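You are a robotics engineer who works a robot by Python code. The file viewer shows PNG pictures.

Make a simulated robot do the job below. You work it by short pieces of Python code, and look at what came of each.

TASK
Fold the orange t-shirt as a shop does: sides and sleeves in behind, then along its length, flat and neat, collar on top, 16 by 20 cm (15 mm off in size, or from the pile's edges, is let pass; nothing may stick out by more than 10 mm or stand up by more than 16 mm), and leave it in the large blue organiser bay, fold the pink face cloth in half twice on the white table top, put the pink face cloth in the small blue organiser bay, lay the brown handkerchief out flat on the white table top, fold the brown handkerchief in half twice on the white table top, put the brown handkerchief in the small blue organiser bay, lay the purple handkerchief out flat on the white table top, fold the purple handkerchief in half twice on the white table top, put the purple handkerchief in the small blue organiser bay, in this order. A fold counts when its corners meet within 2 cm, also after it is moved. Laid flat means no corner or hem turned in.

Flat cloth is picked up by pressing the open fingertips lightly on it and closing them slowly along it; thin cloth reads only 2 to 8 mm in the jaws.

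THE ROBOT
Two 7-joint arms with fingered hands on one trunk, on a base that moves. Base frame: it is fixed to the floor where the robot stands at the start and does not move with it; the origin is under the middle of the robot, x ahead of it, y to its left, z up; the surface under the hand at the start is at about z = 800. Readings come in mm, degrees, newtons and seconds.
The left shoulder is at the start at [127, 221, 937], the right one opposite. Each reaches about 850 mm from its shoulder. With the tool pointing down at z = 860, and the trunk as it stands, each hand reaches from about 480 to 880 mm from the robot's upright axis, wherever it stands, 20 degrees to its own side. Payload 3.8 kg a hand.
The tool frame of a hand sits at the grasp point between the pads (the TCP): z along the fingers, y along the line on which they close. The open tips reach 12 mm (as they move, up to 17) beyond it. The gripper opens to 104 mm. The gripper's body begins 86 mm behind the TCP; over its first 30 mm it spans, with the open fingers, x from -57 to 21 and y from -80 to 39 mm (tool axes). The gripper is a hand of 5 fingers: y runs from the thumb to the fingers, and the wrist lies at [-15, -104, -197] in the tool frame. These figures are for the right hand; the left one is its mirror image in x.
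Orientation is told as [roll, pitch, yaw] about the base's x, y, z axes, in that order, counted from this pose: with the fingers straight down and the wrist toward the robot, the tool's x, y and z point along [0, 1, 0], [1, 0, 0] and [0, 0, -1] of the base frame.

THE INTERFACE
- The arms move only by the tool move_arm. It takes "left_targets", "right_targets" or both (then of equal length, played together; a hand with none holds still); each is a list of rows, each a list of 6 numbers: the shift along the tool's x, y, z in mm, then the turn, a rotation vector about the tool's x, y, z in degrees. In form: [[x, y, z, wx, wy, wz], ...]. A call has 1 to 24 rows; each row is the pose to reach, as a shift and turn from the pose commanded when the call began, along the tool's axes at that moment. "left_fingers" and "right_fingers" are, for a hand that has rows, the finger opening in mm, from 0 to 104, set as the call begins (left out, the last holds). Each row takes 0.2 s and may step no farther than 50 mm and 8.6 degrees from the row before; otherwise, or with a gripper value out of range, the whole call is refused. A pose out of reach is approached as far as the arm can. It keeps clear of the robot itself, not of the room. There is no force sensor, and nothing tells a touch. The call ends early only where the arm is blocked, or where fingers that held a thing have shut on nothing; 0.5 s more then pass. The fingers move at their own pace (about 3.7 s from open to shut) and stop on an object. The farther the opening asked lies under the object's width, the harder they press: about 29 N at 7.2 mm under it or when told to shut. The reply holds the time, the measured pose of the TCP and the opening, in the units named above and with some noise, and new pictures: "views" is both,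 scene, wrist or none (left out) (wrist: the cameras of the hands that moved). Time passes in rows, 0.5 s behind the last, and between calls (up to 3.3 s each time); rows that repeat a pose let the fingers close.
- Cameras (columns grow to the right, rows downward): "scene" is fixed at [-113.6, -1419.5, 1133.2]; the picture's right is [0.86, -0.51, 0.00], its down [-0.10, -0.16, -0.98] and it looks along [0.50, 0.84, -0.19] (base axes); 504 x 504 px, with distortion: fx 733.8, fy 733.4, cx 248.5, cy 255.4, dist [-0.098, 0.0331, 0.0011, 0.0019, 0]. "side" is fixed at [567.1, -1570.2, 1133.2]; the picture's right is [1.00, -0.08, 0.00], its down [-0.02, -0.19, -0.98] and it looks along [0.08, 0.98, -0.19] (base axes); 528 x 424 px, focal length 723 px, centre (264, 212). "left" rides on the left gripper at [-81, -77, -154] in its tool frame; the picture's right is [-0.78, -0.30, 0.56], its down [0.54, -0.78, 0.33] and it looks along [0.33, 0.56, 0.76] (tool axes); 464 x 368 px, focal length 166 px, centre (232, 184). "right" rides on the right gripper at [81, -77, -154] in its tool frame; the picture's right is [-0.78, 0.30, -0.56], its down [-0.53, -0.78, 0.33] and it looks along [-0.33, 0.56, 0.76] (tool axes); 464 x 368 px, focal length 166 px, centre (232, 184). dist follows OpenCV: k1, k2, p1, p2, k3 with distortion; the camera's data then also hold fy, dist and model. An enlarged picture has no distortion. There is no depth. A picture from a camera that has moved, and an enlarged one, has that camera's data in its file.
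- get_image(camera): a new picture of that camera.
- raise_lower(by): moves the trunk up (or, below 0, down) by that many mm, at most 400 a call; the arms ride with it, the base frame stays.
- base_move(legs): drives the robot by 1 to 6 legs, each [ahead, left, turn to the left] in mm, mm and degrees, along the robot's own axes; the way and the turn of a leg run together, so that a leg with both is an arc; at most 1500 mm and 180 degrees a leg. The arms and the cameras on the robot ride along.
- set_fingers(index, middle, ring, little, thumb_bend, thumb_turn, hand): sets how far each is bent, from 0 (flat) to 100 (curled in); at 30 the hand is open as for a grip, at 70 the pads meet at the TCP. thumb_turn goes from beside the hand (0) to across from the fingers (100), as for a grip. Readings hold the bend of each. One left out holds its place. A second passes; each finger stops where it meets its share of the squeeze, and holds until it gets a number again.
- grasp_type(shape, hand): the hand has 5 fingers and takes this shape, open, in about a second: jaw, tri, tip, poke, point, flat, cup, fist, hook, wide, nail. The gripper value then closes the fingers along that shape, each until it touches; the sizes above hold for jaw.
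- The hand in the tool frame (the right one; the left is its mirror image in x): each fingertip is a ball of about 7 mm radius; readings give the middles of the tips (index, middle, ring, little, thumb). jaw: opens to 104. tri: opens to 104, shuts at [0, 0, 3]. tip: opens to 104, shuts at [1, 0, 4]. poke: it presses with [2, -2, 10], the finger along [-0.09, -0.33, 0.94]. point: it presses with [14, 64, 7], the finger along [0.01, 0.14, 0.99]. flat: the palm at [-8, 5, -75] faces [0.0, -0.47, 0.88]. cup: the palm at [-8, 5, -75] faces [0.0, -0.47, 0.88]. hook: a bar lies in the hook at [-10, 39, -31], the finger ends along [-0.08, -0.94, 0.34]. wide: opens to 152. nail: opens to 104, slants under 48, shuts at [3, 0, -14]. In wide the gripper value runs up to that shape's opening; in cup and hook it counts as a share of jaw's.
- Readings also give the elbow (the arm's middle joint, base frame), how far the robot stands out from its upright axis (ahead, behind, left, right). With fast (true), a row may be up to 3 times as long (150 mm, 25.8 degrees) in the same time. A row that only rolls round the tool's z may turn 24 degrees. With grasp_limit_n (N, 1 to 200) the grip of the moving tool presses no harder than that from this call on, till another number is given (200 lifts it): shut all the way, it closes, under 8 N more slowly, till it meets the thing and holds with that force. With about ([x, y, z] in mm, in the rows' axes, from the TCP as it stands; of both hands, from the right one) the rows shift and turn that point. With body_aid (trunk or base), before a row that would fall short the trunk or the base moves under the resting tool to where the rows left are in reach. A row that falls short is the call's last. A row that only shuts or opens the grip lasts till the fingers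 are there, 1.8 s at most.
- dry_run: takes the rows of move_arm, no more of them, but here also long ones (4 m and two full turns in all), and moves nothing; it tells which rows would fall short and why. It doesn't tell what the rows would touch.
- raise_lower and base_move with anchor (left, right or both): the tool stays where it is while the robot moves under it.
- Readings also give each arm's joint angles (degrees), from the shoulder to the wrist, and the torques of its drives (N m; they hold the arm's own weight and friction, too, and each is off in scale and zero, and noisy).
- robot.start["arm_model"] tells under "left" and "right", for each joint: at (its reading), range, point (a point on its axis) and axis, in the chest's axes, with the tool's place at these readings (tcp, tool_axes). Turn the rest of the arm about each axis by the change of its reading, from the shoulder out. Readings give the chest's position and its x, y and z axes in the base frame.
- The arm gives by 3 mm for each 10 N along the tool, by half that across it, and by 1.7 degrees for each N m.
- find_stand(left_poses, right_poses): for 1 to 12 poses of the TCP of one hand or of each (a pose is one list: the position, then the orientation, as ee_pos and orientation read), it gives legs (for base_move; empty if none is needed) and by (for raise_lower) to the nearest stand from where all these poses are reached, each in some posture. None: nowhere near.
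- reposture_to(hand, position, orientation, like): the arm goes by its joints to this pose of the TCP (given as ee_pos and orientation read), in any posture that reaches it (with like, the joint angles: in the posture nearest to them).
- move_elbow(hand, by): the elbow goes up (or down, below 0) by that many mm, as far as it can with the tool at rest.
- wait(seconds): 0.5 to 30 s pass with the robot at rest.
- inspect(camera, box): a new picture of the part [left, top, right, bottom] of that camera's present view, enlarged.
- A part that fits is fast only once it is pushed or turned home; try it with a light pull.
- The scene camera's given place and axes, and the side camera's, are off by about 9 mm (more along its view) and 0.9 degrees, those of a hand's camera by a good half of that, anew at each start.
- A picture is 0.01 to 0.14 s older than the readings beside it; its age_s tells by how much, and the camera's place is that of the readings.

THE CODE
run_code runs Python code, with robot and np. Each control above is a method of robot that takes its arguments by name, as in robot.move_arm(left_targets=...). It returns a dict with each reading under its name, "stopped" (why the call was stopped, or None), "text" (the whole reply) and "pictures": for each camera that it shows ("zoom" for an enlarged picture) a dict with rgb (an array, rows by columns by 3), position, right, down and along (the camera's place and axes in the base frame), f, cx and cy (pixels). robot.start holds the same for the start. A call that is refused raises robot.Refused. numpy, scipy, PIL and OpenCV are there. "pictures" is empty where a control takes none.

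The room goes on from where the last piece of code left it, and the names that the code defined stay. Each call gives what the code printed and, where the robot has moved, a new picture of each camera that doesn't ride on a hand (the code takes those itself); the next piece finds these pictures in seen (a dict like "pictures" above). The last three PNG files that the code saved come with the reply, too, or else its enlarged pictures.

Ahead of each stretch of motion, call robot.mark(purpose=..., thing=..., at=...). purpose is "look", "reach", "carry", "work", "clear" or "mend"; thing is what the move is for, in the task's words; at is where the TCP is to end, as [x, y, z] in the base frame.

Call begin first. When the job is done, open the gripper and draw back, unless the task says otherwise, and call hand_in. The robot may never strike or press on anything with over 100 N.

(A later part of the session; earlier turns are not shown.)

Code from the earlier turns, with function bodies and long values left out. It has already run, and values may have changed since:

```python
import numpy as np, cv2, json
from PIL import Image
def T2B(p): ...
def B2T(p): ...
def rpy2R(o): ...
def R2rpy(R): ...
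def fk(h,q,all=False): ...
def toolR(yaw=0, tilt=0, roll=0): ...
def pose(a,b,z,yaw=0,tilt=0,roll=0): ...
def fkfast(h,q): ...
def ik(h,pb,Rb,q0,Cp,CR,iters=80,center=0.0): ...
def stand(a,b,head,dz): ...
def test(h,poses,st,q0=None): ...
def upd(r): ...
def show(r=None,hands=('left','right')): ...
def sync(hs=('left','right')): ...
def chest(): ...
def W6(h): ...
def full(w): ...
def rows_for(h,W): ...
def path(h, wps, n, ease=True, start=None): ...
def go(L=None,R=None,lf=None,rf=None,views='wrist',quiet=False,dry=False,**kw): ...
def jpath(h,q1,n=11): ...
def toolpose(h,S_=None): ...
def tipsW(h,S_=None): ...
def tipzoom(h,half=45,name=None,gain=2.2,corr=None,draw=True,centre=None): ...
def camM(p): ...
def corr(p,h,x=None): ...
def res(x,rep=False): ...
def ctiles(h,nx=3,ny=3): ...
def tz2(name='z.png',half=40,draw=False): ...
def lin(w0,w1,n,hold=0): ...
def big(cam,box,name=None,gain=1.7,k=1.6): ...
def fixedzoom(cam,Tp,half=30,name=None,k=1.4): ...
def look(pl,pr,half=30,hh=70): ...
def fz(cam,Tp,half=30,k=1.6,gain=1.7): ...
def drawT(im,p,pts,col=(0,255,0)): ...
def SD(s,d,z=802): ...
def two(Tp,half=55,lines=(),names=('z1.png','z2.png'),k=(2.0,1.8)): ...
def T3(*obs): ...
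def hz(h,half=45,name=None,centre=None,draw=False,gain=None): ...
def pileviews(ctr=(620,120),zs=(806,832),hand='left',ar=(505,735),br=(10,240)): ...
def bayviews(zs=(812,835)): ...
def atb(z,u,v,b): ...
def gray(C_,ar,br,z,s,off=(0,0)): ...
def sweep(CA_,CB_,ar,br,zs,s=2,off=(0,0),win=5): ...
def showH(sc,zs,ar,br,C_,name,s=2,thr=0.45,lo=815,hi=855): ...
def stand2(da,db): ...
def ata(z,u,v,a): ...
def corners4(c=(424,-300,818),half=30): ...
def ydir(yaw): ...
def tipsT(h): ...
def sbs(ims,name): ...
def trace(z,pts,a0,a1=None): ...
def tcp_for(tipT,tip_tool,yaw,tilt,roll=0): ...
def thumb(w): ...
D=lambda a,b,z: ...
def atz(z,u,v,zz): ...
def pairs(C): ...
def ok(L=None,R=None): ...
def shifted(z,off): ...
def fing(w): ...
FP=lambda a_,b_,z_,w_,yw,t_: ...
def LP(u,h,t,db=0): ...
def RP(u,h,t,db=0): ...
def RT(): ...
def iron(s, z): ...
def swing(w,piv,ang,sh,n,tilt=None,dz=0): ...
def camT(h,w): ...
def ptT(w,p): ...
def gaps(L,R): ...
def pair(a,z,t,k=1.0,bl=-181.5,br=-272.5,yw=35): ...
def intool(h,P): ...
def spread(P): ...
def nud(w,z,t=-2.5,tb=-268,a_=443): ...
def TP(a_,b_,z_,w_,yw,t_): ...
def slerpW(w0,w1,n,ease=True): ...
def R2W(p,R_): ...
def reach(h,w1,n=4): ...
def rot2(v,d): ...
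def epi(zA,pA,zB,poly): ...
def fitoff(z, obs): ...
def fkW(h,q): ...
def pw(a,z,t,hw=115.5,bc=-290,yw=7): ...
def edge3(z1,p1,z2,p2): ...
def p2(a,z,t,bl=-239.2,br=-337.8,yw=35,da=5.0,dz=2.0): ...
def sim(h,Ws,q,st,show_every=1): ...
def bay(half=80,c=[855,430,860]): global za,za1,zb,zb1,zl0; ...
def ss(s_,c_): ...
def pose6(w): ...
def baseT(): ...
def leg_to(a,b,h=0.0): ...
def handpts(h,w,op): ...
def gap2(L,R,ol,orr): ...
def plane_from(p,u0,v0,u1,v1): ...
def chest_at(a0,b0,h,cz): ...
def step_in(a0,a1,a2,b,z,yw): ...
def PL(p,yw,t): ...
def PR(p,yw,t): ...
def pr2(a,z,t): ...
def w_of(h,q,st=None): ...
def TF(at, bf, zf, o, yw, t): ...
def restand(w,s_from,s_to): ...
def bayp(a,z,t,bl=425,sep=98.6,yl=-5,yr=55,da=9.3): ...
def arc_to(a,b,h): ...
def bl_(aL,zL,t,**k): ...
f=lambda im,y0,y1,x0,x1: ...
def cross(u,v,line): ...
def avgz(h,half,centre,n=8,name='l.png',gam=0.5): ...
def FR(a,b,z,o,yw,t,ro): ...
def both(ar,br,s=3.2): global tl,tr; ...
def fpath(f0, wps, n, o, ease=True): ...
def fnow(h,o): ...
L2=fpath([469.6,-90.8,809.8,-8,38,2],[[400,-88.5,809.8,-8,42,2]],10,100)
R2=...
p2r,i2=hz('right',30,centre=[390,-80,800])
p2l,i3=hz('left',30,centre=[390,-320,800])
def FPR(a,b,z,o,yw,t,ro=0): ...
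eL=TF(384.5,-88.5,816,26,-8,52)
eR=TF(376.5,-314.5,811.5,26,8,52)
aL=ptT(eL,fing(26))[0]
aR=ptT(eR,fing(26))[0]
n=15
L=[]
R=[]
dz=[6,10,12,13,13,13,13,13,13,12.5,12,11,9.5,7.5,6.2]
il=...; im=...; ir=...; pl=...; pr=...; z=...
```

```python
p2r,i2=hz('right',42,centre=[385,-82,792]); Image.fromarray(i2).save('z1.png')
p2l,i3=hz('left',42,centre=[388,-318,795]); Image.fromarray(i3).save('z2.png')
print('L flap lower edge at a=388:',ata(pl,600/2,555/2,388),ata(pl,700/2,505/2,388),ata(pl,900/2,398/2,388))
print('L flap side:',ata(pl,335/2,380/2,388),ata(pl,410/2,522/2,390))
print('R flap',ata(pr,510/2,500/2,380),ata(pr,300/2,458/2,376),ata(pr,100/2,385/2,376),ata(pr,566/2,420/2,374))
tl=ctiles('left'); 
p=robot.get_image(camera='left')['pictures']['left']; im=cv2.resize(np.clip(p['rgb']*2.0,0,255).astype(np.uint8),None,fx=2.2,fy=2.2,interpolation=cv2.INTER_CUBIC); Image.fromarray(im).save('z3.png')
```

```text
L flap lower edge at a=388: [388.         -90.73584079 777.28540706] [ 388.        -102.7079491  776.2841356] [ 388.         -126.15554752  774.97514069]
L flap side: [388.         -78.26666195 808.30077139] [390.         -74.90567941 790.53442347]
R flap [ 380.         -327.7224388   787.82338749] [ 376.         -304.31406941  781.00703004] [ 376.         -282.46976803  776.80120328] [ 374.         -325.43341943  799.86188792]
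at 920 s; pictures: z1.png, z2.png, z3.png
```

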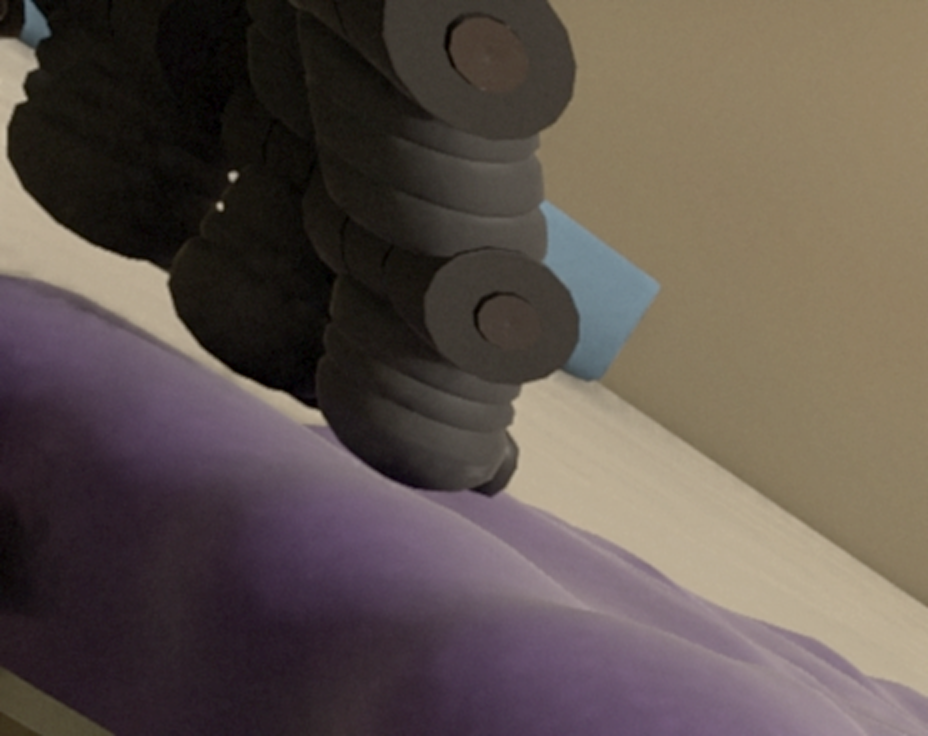

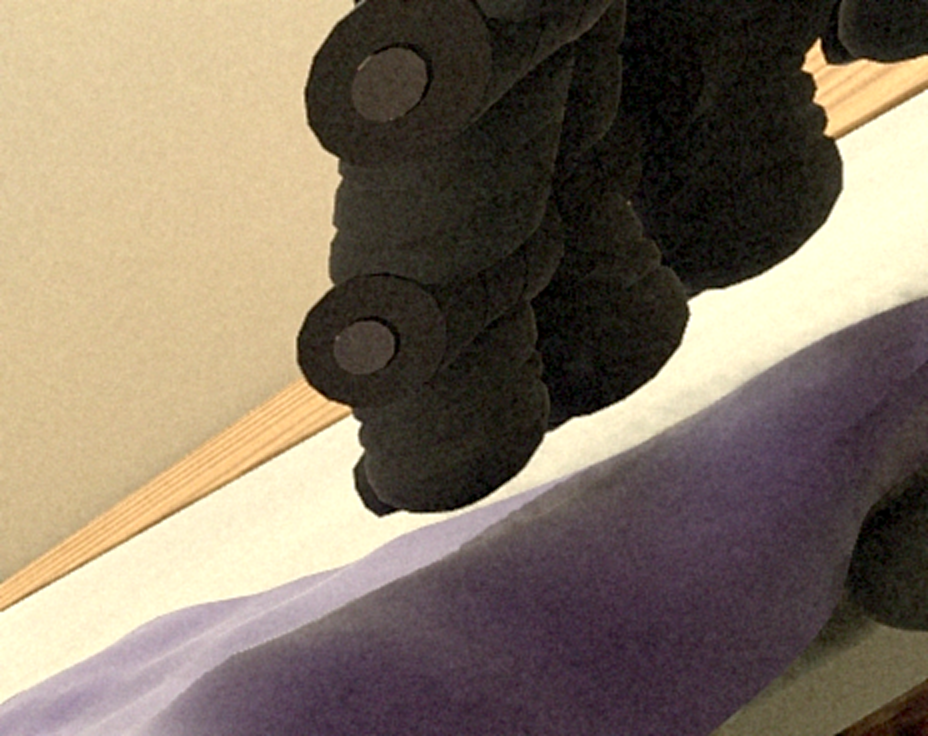

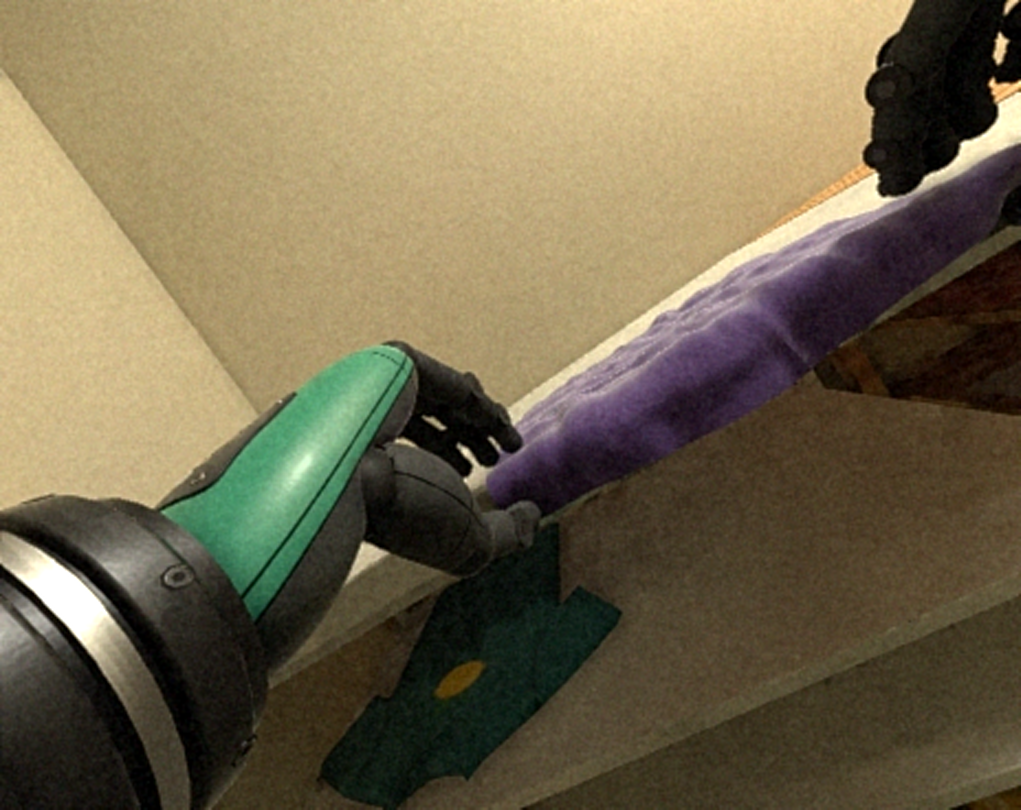

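```python
os_=[31.6,37.2,42.8,46,46,46,46,46,46,46]
aL_=[409.5,408.5,407.5,407,407,407,411,416.5,421.5,424]; aR_=[401.5,400.5,399.5,399,399,399,401.5,405,408.5,410]
zL_=[817,818,818,816,812,809.8,809.8,809.8,809.8,809.8]; zR_=[812.5,813.5,813.5,811.5,807,804.2,804.2,804.2,804.2,804.2]
bL_=[-89.5,-91,-92.5,-93,-93,-93,-92.5,-92,-91.3,-91]; bR_=[-313.5,-312,-310.5,-310,-310,-310,-310.5,-311,-311.7,-312]
ts=[51.5,50.5,49.5,49,49,49,49,49,49,49]; ro=[0.5,1,1.5,2,2,2,2,2,2,2]
L=[FPR(aL_[i],bL_[i],zL_[i],os_[i],-8,ts[i],ro[i]) for i in range(10)]; R=[FPR(aR_[i],bR_[i],zR_[i],os_[i],8,ts[i],-ro[i]) for i in range(10)]
print(ok(L,R)[0],ptT(L[-1],thumb(46)),ptT(R[-1],thumb(46)))
robot.mark(purpose='mend',thing='purple handkerchief',at=T2B(L[-1][:3]).tolist())
if ok(L,R)[0]:
    go(L,R,46,46)
    print(np.round(tipsT('left'),1),np.round(tipsT('right'),1))
    pl,il=hz('left',40,centre=[392,-92,795]); pr,ir=hz('right',40,centre=[384,-310,791])
    Image.fromarray(il).save('z1.png'); Image.fromarray(ir).save('z2.png')
    z,im=fz('side',[392,-320,790],half=24,k=1.8,gain=2.2); Image.fromarray(im).save('z3.png')
```

```text
True [383.6176626  -85.0465386  763.92666218] [ 369.5498592 -317.3574631  758.3129245]
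t 922.1 base [-13.7, -222.4, 19.2] chest [10.6, -211.5, 1104.8] 11.4
left T [401.  -87.7 789.7] rpyT [  2.1 -49.1  -8.1] w 46.9 q [79, 52, -120, 126, -44, -81, 115] elb [ 157.  233. 1007.]
right T [ 387.  -315.   783.9] rpyT [ -1.9 -49.4   8. ] w 47.0 q [66, 55, -109, 127, -50, -79, 111] elb [ 132. -646.  978.]
    left meas-cmd [-0.1  0.2  0.4] tips [[-6.0, 30.8, 3.0], [10.9, 30.1, 4.5], [27.2, 29.8, 0.2], [0.3, -31.0, 3.1]] tq [5.96, 1.77, 5.48, 1.86, -0.54, -0.18, -0.02]
    right meas-cmd [-0.   0.1  0.2] tips [[5.9, 30.7, 4.1], [-10.9, 30.4, 3.6], [-27.1, 30.3, 0.1], [0.0, -30.5, 2.5]] tq [6.48, 3.28, 5.53, 4.47, -0.18, -0.13, 0.0]
[[422.5 -96.7 810.9]
 [425.1 -80.  809.8]
 [423.5 -63.5 812.7]
 [417.9 -46.1 823.4]
 [383.3 -84.8 764.2]] [[ 409.3 -306.   804.4]
 [ 410.6 -322.8  804.9]
 [ 409.7 -339.1  807.4]
 [ 404.4 -355.7  817.9]
 [ 369.3 -317.5  759.1]]
at 922 s; pictures: scene, side, z1.png, z2.png, z3.png
```

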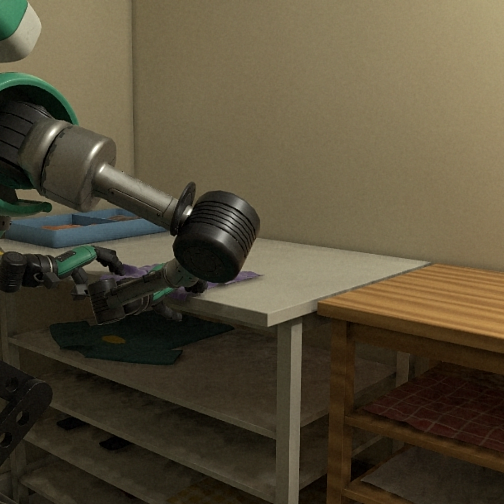

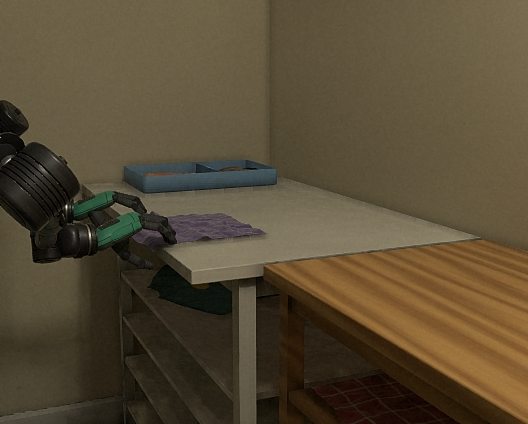

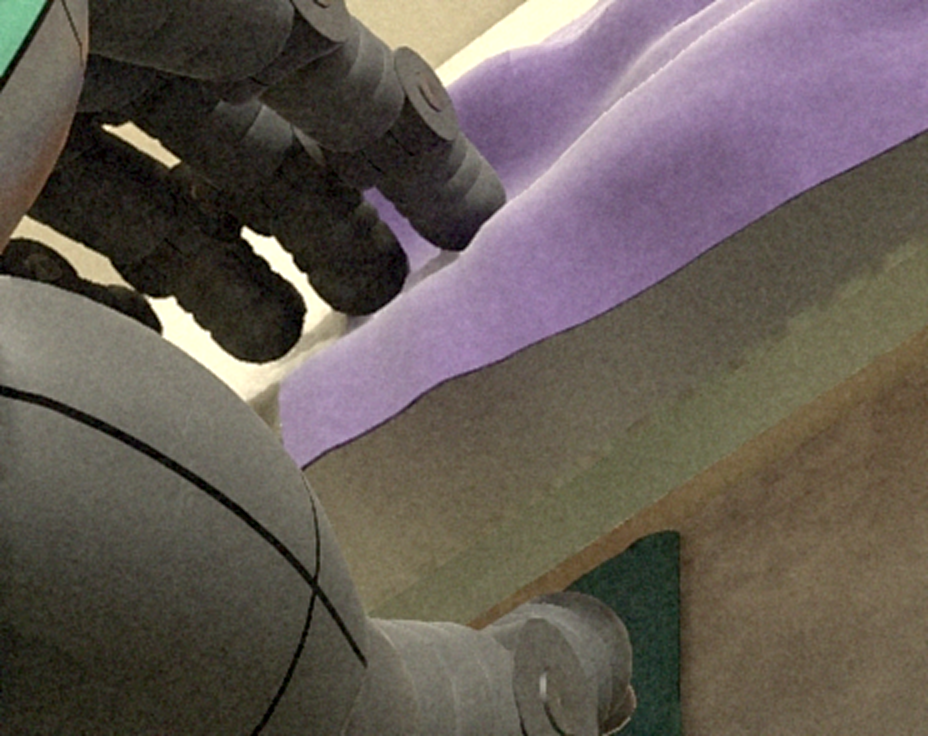

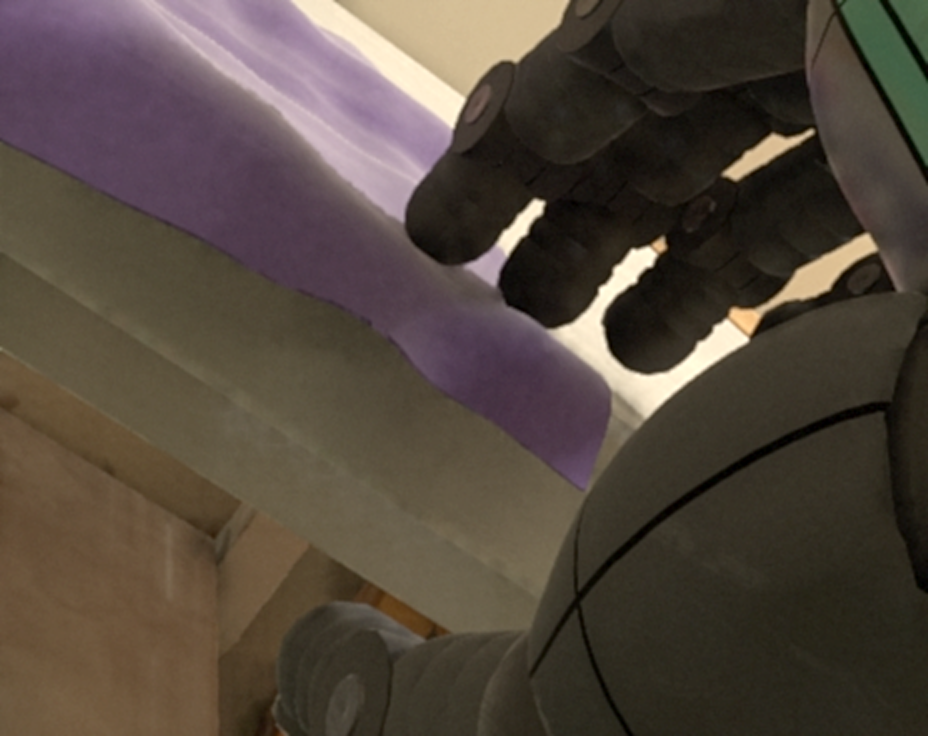

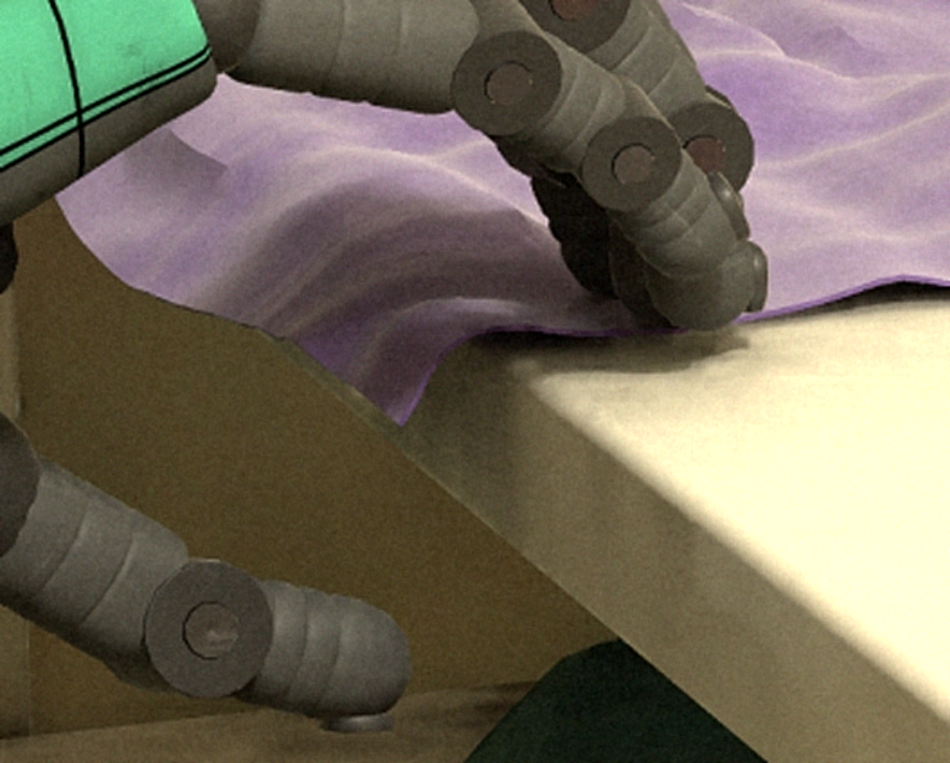

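```python
robot.mark(purpose='reach',thing='purple handkerchief',at=T2B([395,-88,802]).tolist())
L=[FPR(424,-91,815,46,-8,50,1),TF(384.5,-91,818,46,-8,51),TF(385,-91,818,46,-8,52)]
R=[FPR(410.5,-312,810,46,8,50,-1),TF(375,-312,813.5,46,8,51),TF(377,-312,813.5,46,8,52)]
go(L,R,quiet=True,views=None)
os_=[40.4,34.8,29.2,26]; zz=[818,817.5,817,816.5]
L=[TF(385,-91,zz[i],os_[i],-8,52) for i in range(4)]; R=[TF(377,-312,zz[i]-4.5,os_[i],8,52) for i in range(4)]
go(L,R,26,26)
print(np.round(tipsT('left'),1),np.round(tipsT('right'),1))
pl,il=hz('left',36,centre=[390,-90,797]); pr,ir=hz('right',36,centre=[382,-312,793])
Image.fromarray(il).save('z1.png'); Image.fromarray(ir).save('z2.png')
z,im=fz('side',[392,-320,796],half=22,k=1.8,gain=2.2); Image.fromarray(im).save('z3.png')
```

```text
t 925.0 base [-13.7, -222.4, 19.2] chest [11.5, -211.2, 1104.2] 11.5
left T [395.  -88.5 801.9] rpyT [  0.1 -52.   -8.1] w 25.9 q [80, 53, -122, 127, -48, -82, 118] elb [ 153.  238. 1011.]
right T [ 387.9 -314.2  797.5] rpyT [ -0.1 -51.9   8.1] w 27.0 q [67, 57, -110, 128, -52, -78, 113] elb [ 130. -652.  984.]
    left meas-cmd [-0.   0.3 -0.8] tips [[-6.6, 18.7, 3.5], [10.3, 19.9, 3.8], [26.6, 16.9, 0.1], [-0.6, -17.6, 2.5]] tq [6.59, 1.55, 7.01, 2.84, -1.43, -0.35, -0.03]
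    right meas-cmd [ 0.8 -0.  -0.7] tips [[6.5, 19.9, 3.6], [-11.0, 20.6, 4.1], [-27.4, 18.1, 0.3], [-0.1, -19.0, 1.8]] tq [7.28, 3.33, 7.15, 5.1, -1.19, -0.51, 0.1]
[[408.2 -97.1 814.5]
 [411.5 -80.5 815.3]
 [409.1 -63.7 815.2]
 [402.8 -46.1 824. ]
 [386.1 -87.9 786.5]] [[ 402.  -305.7  810.9]
 [ 405.3 -322.9  811.2]
 [ 403.  -339.7  811.6]
 [ 396.4 -355.4  820.2]
 [ 377.7 -315.8  781.4]]
at 925 s; pictures: scene, side, z1.png, z2.png, z3.png
```

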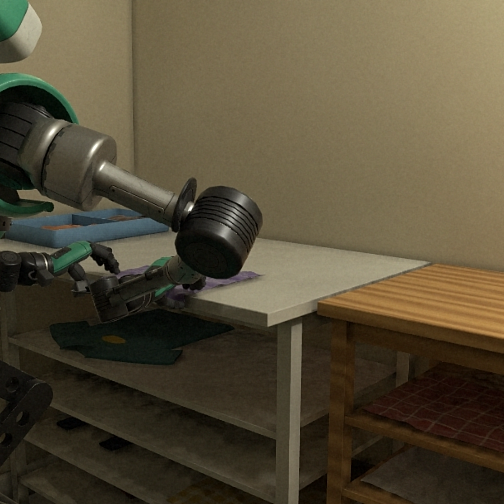

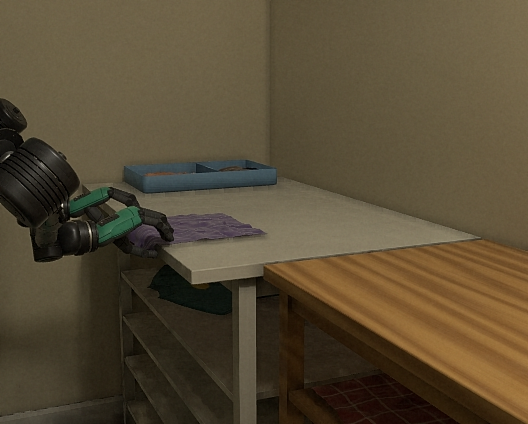

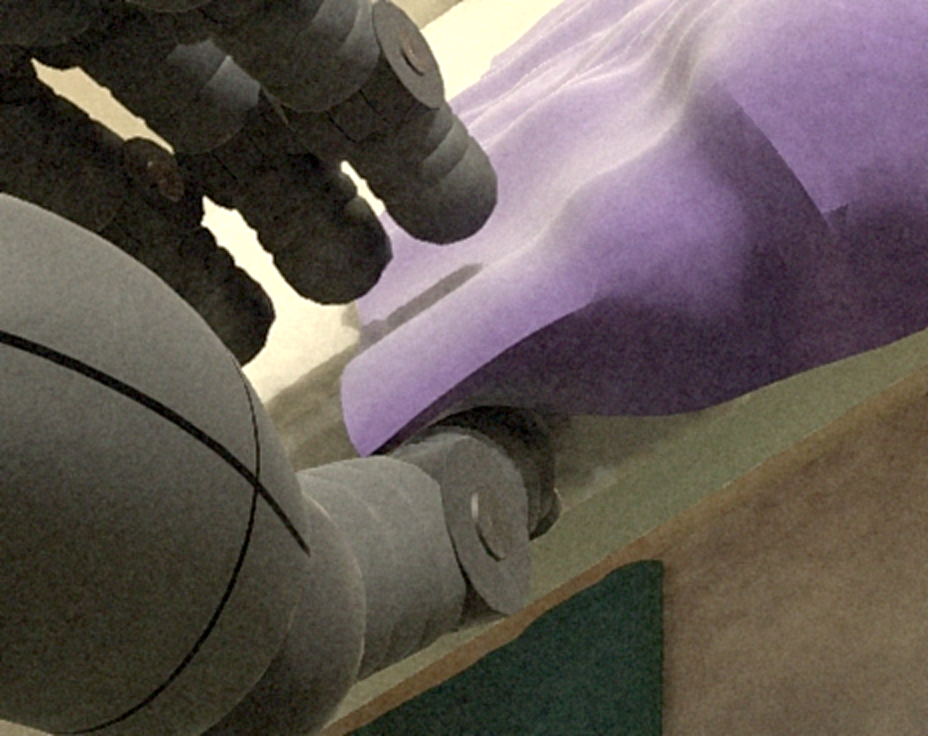

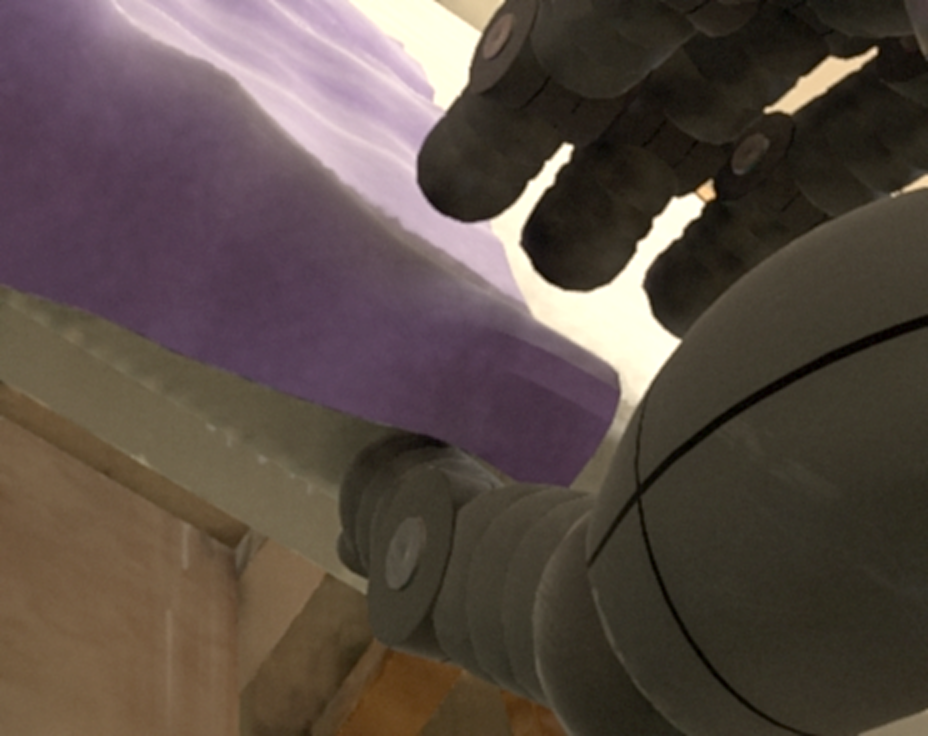

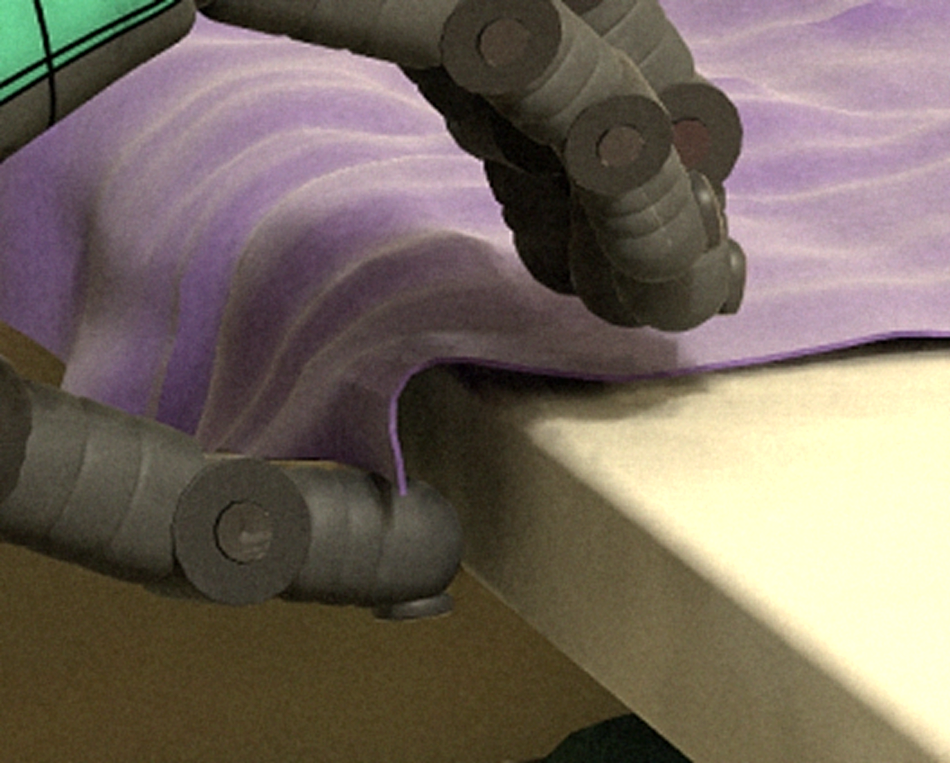

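```python
os_=[31.6,37.2,42.8,46,46,46,46,46,46,46]
aL_=[409,405,402,400.5,400.5,400.5,404,409,413.5,415.5]; aR_=[401,397,393.5,392,392,392,394.5,397.5,400.5,402]
zL_=[819,821,821,818,813,810,810,810,810,810]; zR_=[814.5,816,816,813,807.5,804.4,804.4,804.4,804.4,804.4]
bL_=[-91.5,-92,-92.5,-93,-93,-93,-92.5,-92,-91.3,-91]; bR_=[-311.5,-311,-310.5,-310,-310,-310,-310.5,-311,-311.7,-312]
ts=[52,52,52,52,52,52,52.5,53,53.5,54]; ro=[0.5,1,1.5,2,2,2,2,2,2,2]
L=[FPR(aL_[i],bL_[i],zL_[i],os_[i],-8,ts[i],ro[i]) for i in range(10)]; R=[FPR(aR_[i],bR_[i],zR_[i],os_[i],8,ts[i],-ro[i]) for i in range(10)]
print(ok(L,R)[0],ptT(L[-1],thumb(46)),ptT(R[-1],thumb(46)))
robot.mark(purpose='mend',thing='purple handkerchief',at=T2B(L[-1][:3]).tolist())
if ok(L,R)[0]:
    go(L,R,46,46)
    print(np.round(tipsT('left'),1),np.round(tipsT('right'),1))
    pl,il=hz('left',40,centre=[392,-92,795]); pr,ir=hz('right',40,centre=[384,-310,791])
    Image.fromarray(il).save('z1.png'); Image.fromarray(ir).save('z2.png')
    z,im=fz('side',[392,-320,790],half=24,k=1.8,gain=2.2); Image.fromarray(im).save('z3.png')
```

```text
True [379.23069078 -85.62458702 760.7437096 ] [ 365.66401349 -316.77925642  755.13140156]
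t 927.9 base [-13.7, -222.4, 19.2] chest [10.7, -211.4, 1104.5] 11.4
left T [394.5 -87.5 788.2] rpyT [  2.2 -54.2  -8.2] w 46.9 q [77, 50, -123, 124, -51, -85, 118] elb [159. 228. 997.]
right T [ 380.8 -314.6  782.6] rpyT [ -2.3 -54.3   8.4] w 45.9 q [64, 54, -111, 124, -57, -82, 113] elb [ 131. -643.  969.]
    left meas-cmd [0.1 0.7 0.7] tips [[-7.8, 31.5, 4.2], [11.3, 31.2, 5.2], [28.4, 30.1, 0.2], [-0.2, -30.7, 1.7]] tq [5.42, 0.93, 5.21, 1.95, -0.52, -0.17, 0.01]
    right meas-cmd [-0.1  0.2  0.7] tips [[6.2, 31.0, 4.3], [-11.4, 29.9, 4.2], [-26.7, 30.1, -0.1], [-0.2, -31.0, 3.2]] tq [5.89, 3.08, 5.43, 4.28, -0.35, -0.22, -0.08]
[[415.3 -98.2 811.1]
 [418.  -79.3 810.7]
 [415.3 -61.8 813.1]
 [408.5 -46.8 823.5]
 [378.1 -85.3 762.3]] [[ 401.5 -305.5  805.1]
 [ 402.8 -323.1  804.7]
 [ 401.1 -338.6  807.7]
 [ 395.2 -355.2  816.8]
 [ 365.5 -317.2  755.6]]
at 928 s; pictures: scene, side, z1.png, z2.png, z3.png
```

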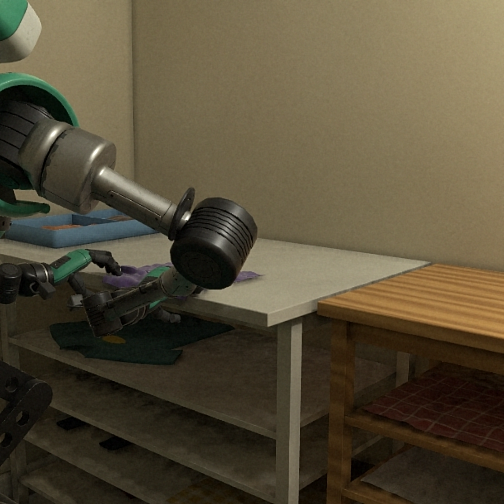

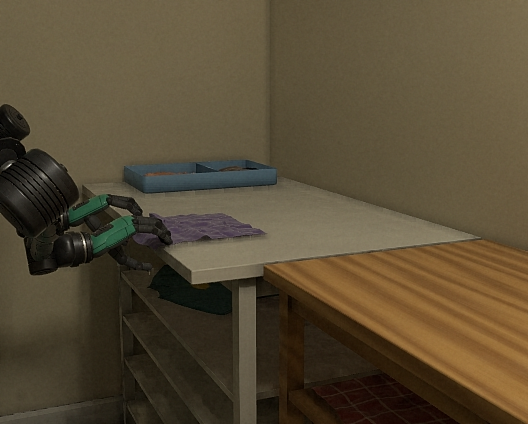

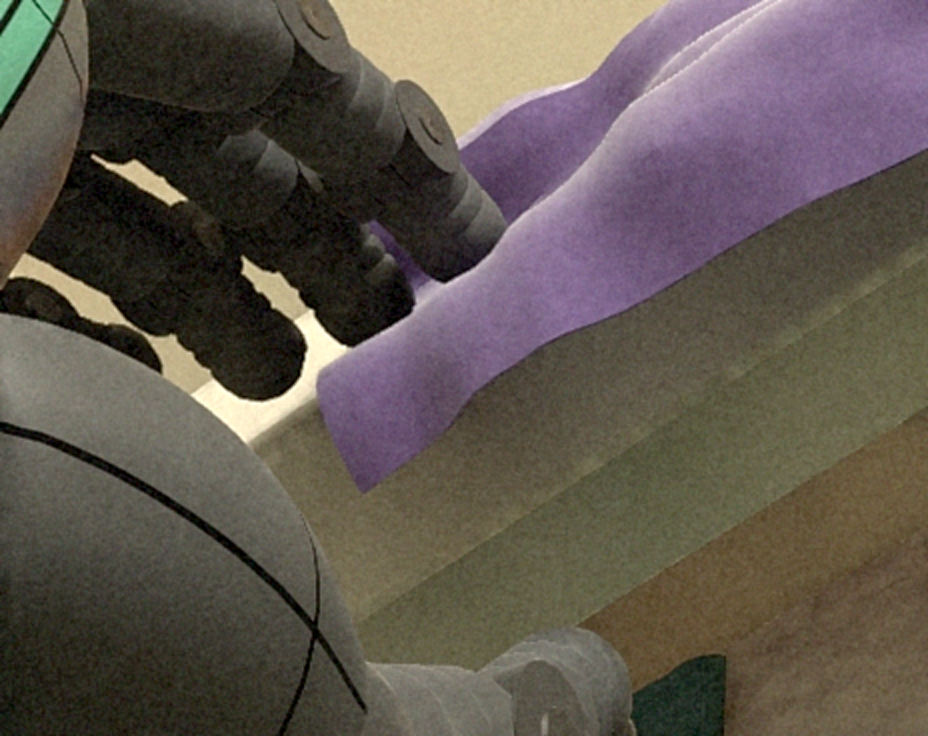

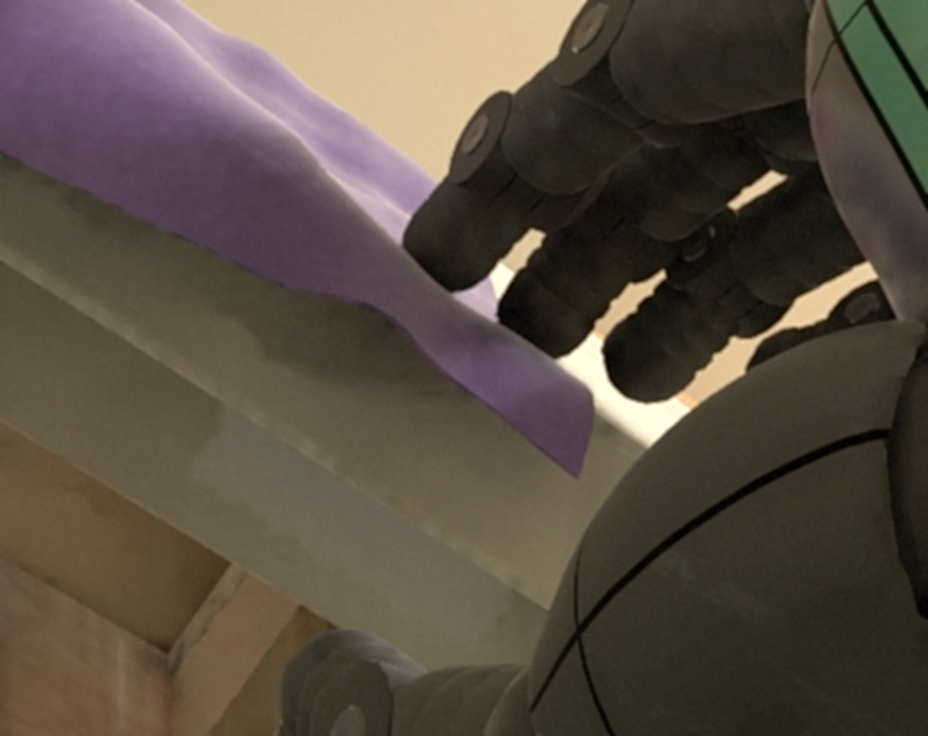

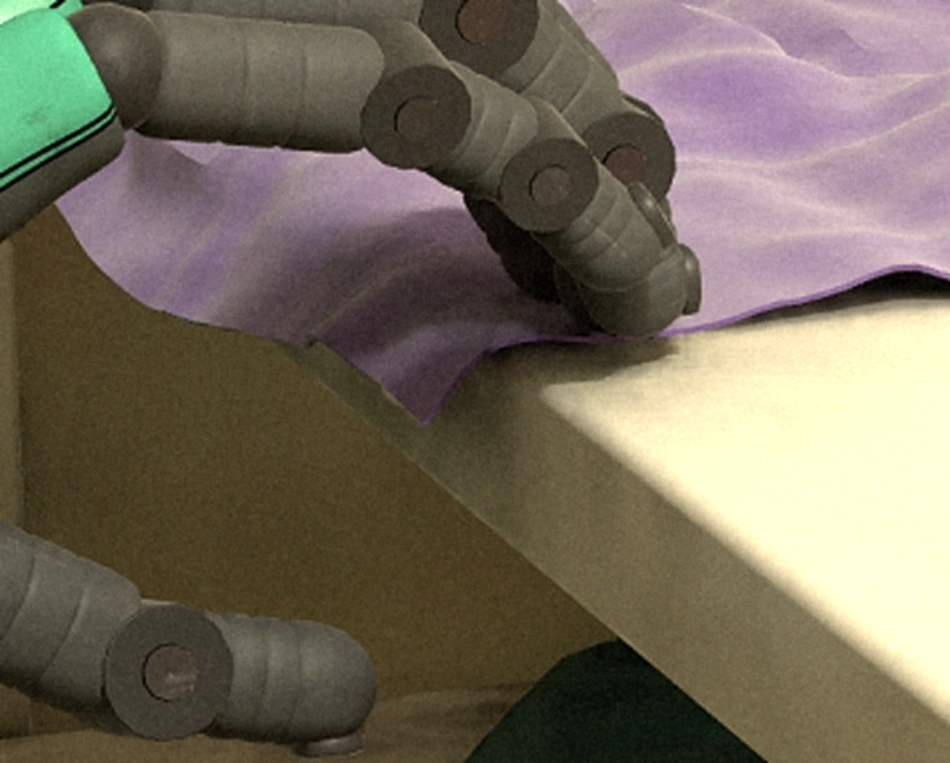

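```python
p2r,i2=hz('right',40,centre=[380,-78,790]); Image.fromarray(i2).save('z1.png')
zc,i3=fz('scene',[385,-80,790],half=16,k=1.8,gain=2.4); Image.fromarray(i3).save('z2.png')
for a in (376,380,384,388): print(a,np.round(ata(pl,365/2,491/2,a),1),np.round(ata(pl,470/2,400/2,a),1),np.round(ata(pl,540/2,347/2,a),1))
print(np.round(B2T(pl['position'])),np.round(B2T(p2r['position'])))
```

```text
376 [376.  -81.4 793.4] [376.  -97.5 795.2] [ 376.  -107.3  795.6]
380 [380.  -79.7 792.8] [380.  -96.1 794.6] [ 380.  -106.2  795.1]
384 [384.  -77.9 792.2] [384.  -94.8 794.1] [ 384.  -105.1  794.6]
388 [388.  -76.2 791.7] [388.  -93.5 793.6] [ 388.  -104.   794.1]
[ 219. -150.  816.] [ 199. -253.  810.]
at 928 s; pictures: z1.png, z2.png
```

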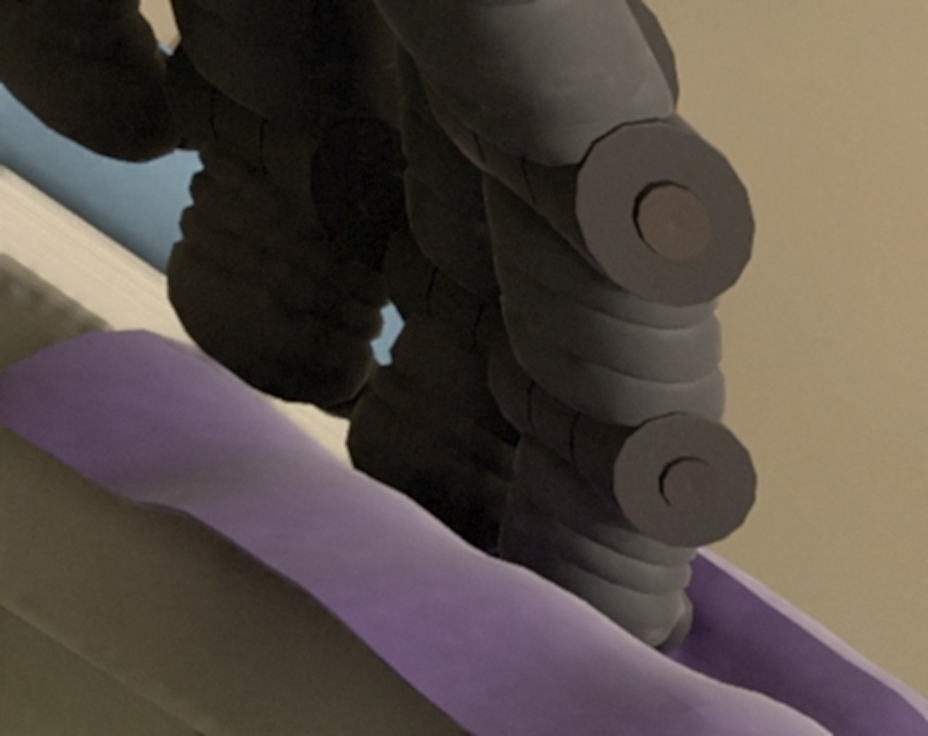

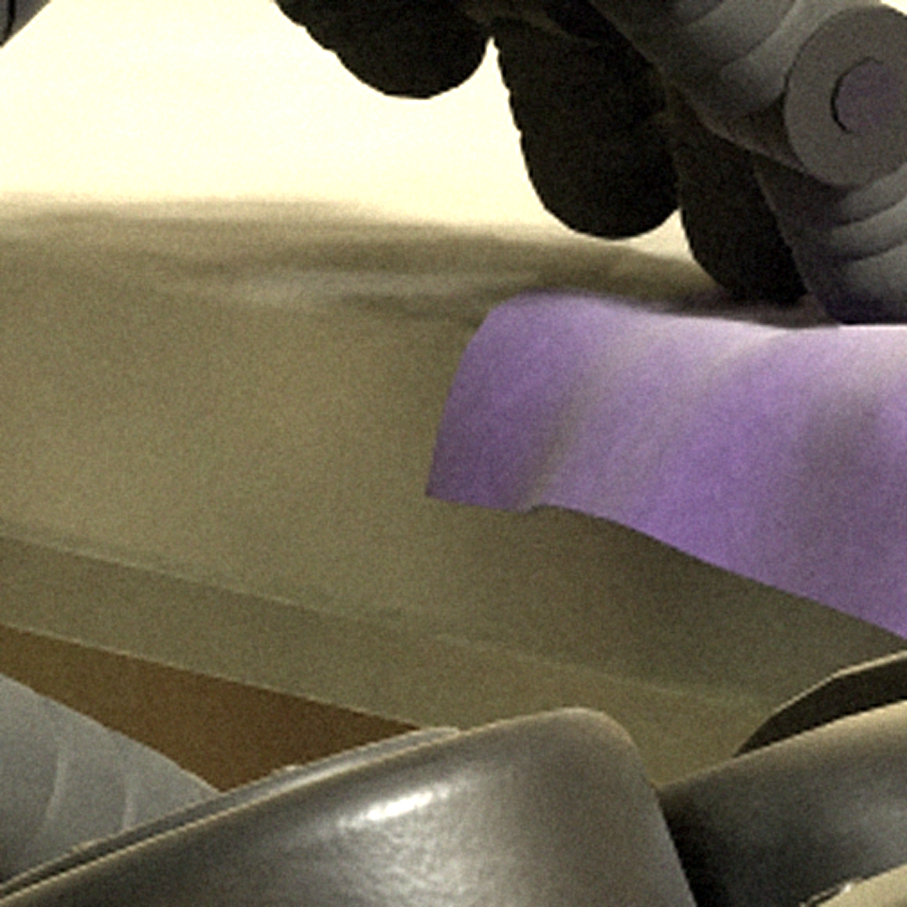

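```python
def fixF(af,b,zf,at,o,yw,ro):
    da=(af-at)/np.cos(np.radians(yw)); t=np.degrees(np.arccos(min(1,da/(o+15.4))))
    return FPR(af,b,zf,o,yw,t+1.0,ro)
oL=[40.4,34.8,29.2,23.6,20,20]; oR=[40.4,34.8,29.2,23.6,18,16]
afL=[416.3,417,417.5,417.5,417.5,417.5]; afR=[402.5,403,403.5,404,404.5,404.5]
atL=[382,384.5,385,385,385,385]; atR=[369,373,376,377,377,377]
L=[fixF(afL[i],-91,810,atL[i],oL[i],-8,1.5) for i in range(6)]; R=[fixF(afR[i],-312,804.4,atR[i],oR[i],8,-1.5) for i in range(6)]
print(np.round(L,1),np.round(R,1)); print([np.round(ptT(w,thumb(o))) for w,o in zip(L,oL)],[np.round(ptT(w,thumb(o))) for w,o in zip(R,oR)])
print(ok(L,R)[0])
```

```text
[[396.4 -88.3 790.3  -8.   52.6   1.5]
 [398.  -88.4 793.3  -8.   50.2   1.5]
 [398.8 -88.5 797.5  -8.   43.6   1.5]
 [399.2 -88.5 802.5  -8.   33.7   1.5]
 [399.8 -88.6 806.8  -8.   23.    1.5]
 [399.8 -88.6 806.8  -8.   23.    1.5]] [[ 382.9 -314.6  784.3    8.    53.7   -1.5]
 [ 385.1 -314.4  786.5    8.    53.9   -1.5]
 [ 386.9 -314.2  789.1    8.    52.5   -1.5]
 [ 387.8 -314.2  793.     8.    46.6   -1.5]
 [ 388.6 -314.1  798.2    8.    34.8   -1.5]
 [ 389.  -314.1  800.3    8.    28.8   -1.5]]
[array([382., -86., 766.]), array([385., -86., 772.]), array([385., -86., 780.]), array([385., -86., 789.]), array([385., -86., 797.]), array([385., -86., 797.])] [array([ 369., -316.,  760.]), array([ 373., -316.,  764.]), array([ 376., -316.,  769.]), array([ 377., -315.,  777.]), array([ 377., -316.,  786.]), array([ 377., -316.,  790.])]
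True
at 928 s; pictures: scene, side
```

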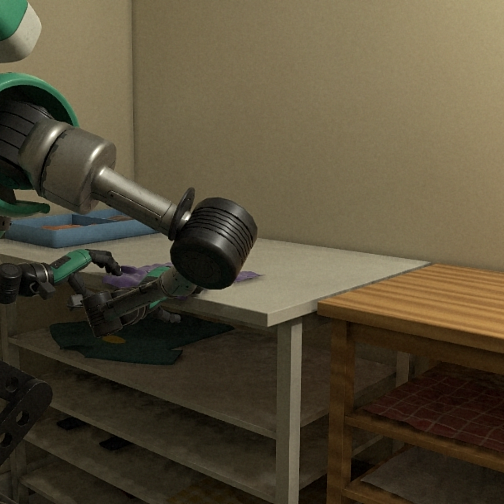

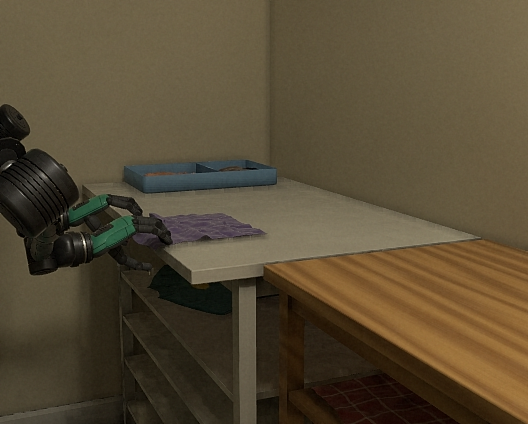

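```python
oL=[40.4,34.8,29.2,23.6,20,20,20]; oR=[40.4,34.8,29.2,23.6,18,16,16]
tL=[52.6,49,42,34,27,24,23.5]; tR=[53.7,53,49.5,43,35.5,30,29]
afL=[416.3,417,417.5,417.5,417.5,417.5,417.5]; afR=[402.5,403,403.5,404,404.5,404.5,404.5]
L=[FPR(afL[i],-91,810,oL[i],-8,tL[i],1.5) for i in range(7)]; R=[FPR(afR[i],-312,804.4,oR[i],8,tR[i],-1.5) for i in range(7)]
print([np.round(ptT(w,thumb(o)))[[0,2]] for w,o in zip(L,oL)],[np.round(ptT(w,thumb(o)))[[0,2]] for w,o in zip(R,oR)])
robot.mark(purpose='reach',thing='purple handkerchief',at=T2B(L[-1][:3]).tolist())
if ok(L,R)[0]:
    go(L,R,20,16)
    print(np.round(tipsT('left'),1),np.round(tipsT('right'),1))
    pl,il=hz('left',32,centre=[392,-88,803]); pr,ir=hz('right',32,centre=[384,-314,797])
    Image.fromarray(il).save('z1.png'); Image.fromarray(ir).save('z2.png')
    z,im=fz('side',[392,-320,798],half=22,k=1.8,gain=2.2); Image.fromarray(im).save('z3.png')
```

```text
[array([382., 766.]), array([384., 773.]), array([384., 781.]), array([385., 789.]), array([386., 795.]), array([385., 796.]), array([385., 797.])] [array([369., 760.]), array([372., 765.]), array([374., 771.]), array([375., 778.]), array([377., 786.]), array([377., 789.]), array([377., 790.])]
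t 929.9 base [-13.7, -222.4, 19.2] chest [10.5, -211.5, 1104.8] 11.4
left T [399.1 -88.6 808.2] rpyT [  1.4 -23.6  -8. ] w 19.2 q [93, 57, -113, 134, 0, -69, 97] elb [ 157.  248. 1058.]
right T [ 389.1 -314.   801.2] rpyT [ -1.2 -29.    7.9] w 17.3 q [75, 59, -102, 135, -14, -71, 95] elb [ 138. -660. 1014.]
    left meas-cmd [-0.7  0.1  1.6] tips [[-5.4, 14.6, 3.1], [11.2, 18.1, 3.6], [28.2, 13.4, 0.3], [-0.5, -11.5, 1.3]] tq [6.42, 0.49, 6.56, 1.22, -0.71, -0.01, -0.03]
    right meas-cmd [0.1 0.1 0.9] tips [[5.6, 13.4, 2.5], [-11.1, 16.1, 3.1], [-28.3, 11.7, 0.8], [1.0, -8.7, 1.8]] tq [6.9, 3.31, 6.51, 4.22, -0.42, -0.06, 0.07]
[[412.9 -95.9 811.1]
 [418.4 -79.9 812.4]
 [415.  -62.3 813.9]
 [413.6 -46.9 826. ]
 [389.1 -87.6 802.4]] [[ 401.2 -306.7  805.4]
 [ 405.9 -322.9  806.5]
 [ 403.2 -340.6  806.7]
 [ 400.7 -356.1  818.9]
 [ 382.3 -313.9  795.4]]
at 930 s; pictures: scene, side, z1.png, z2.png, z3.png
```

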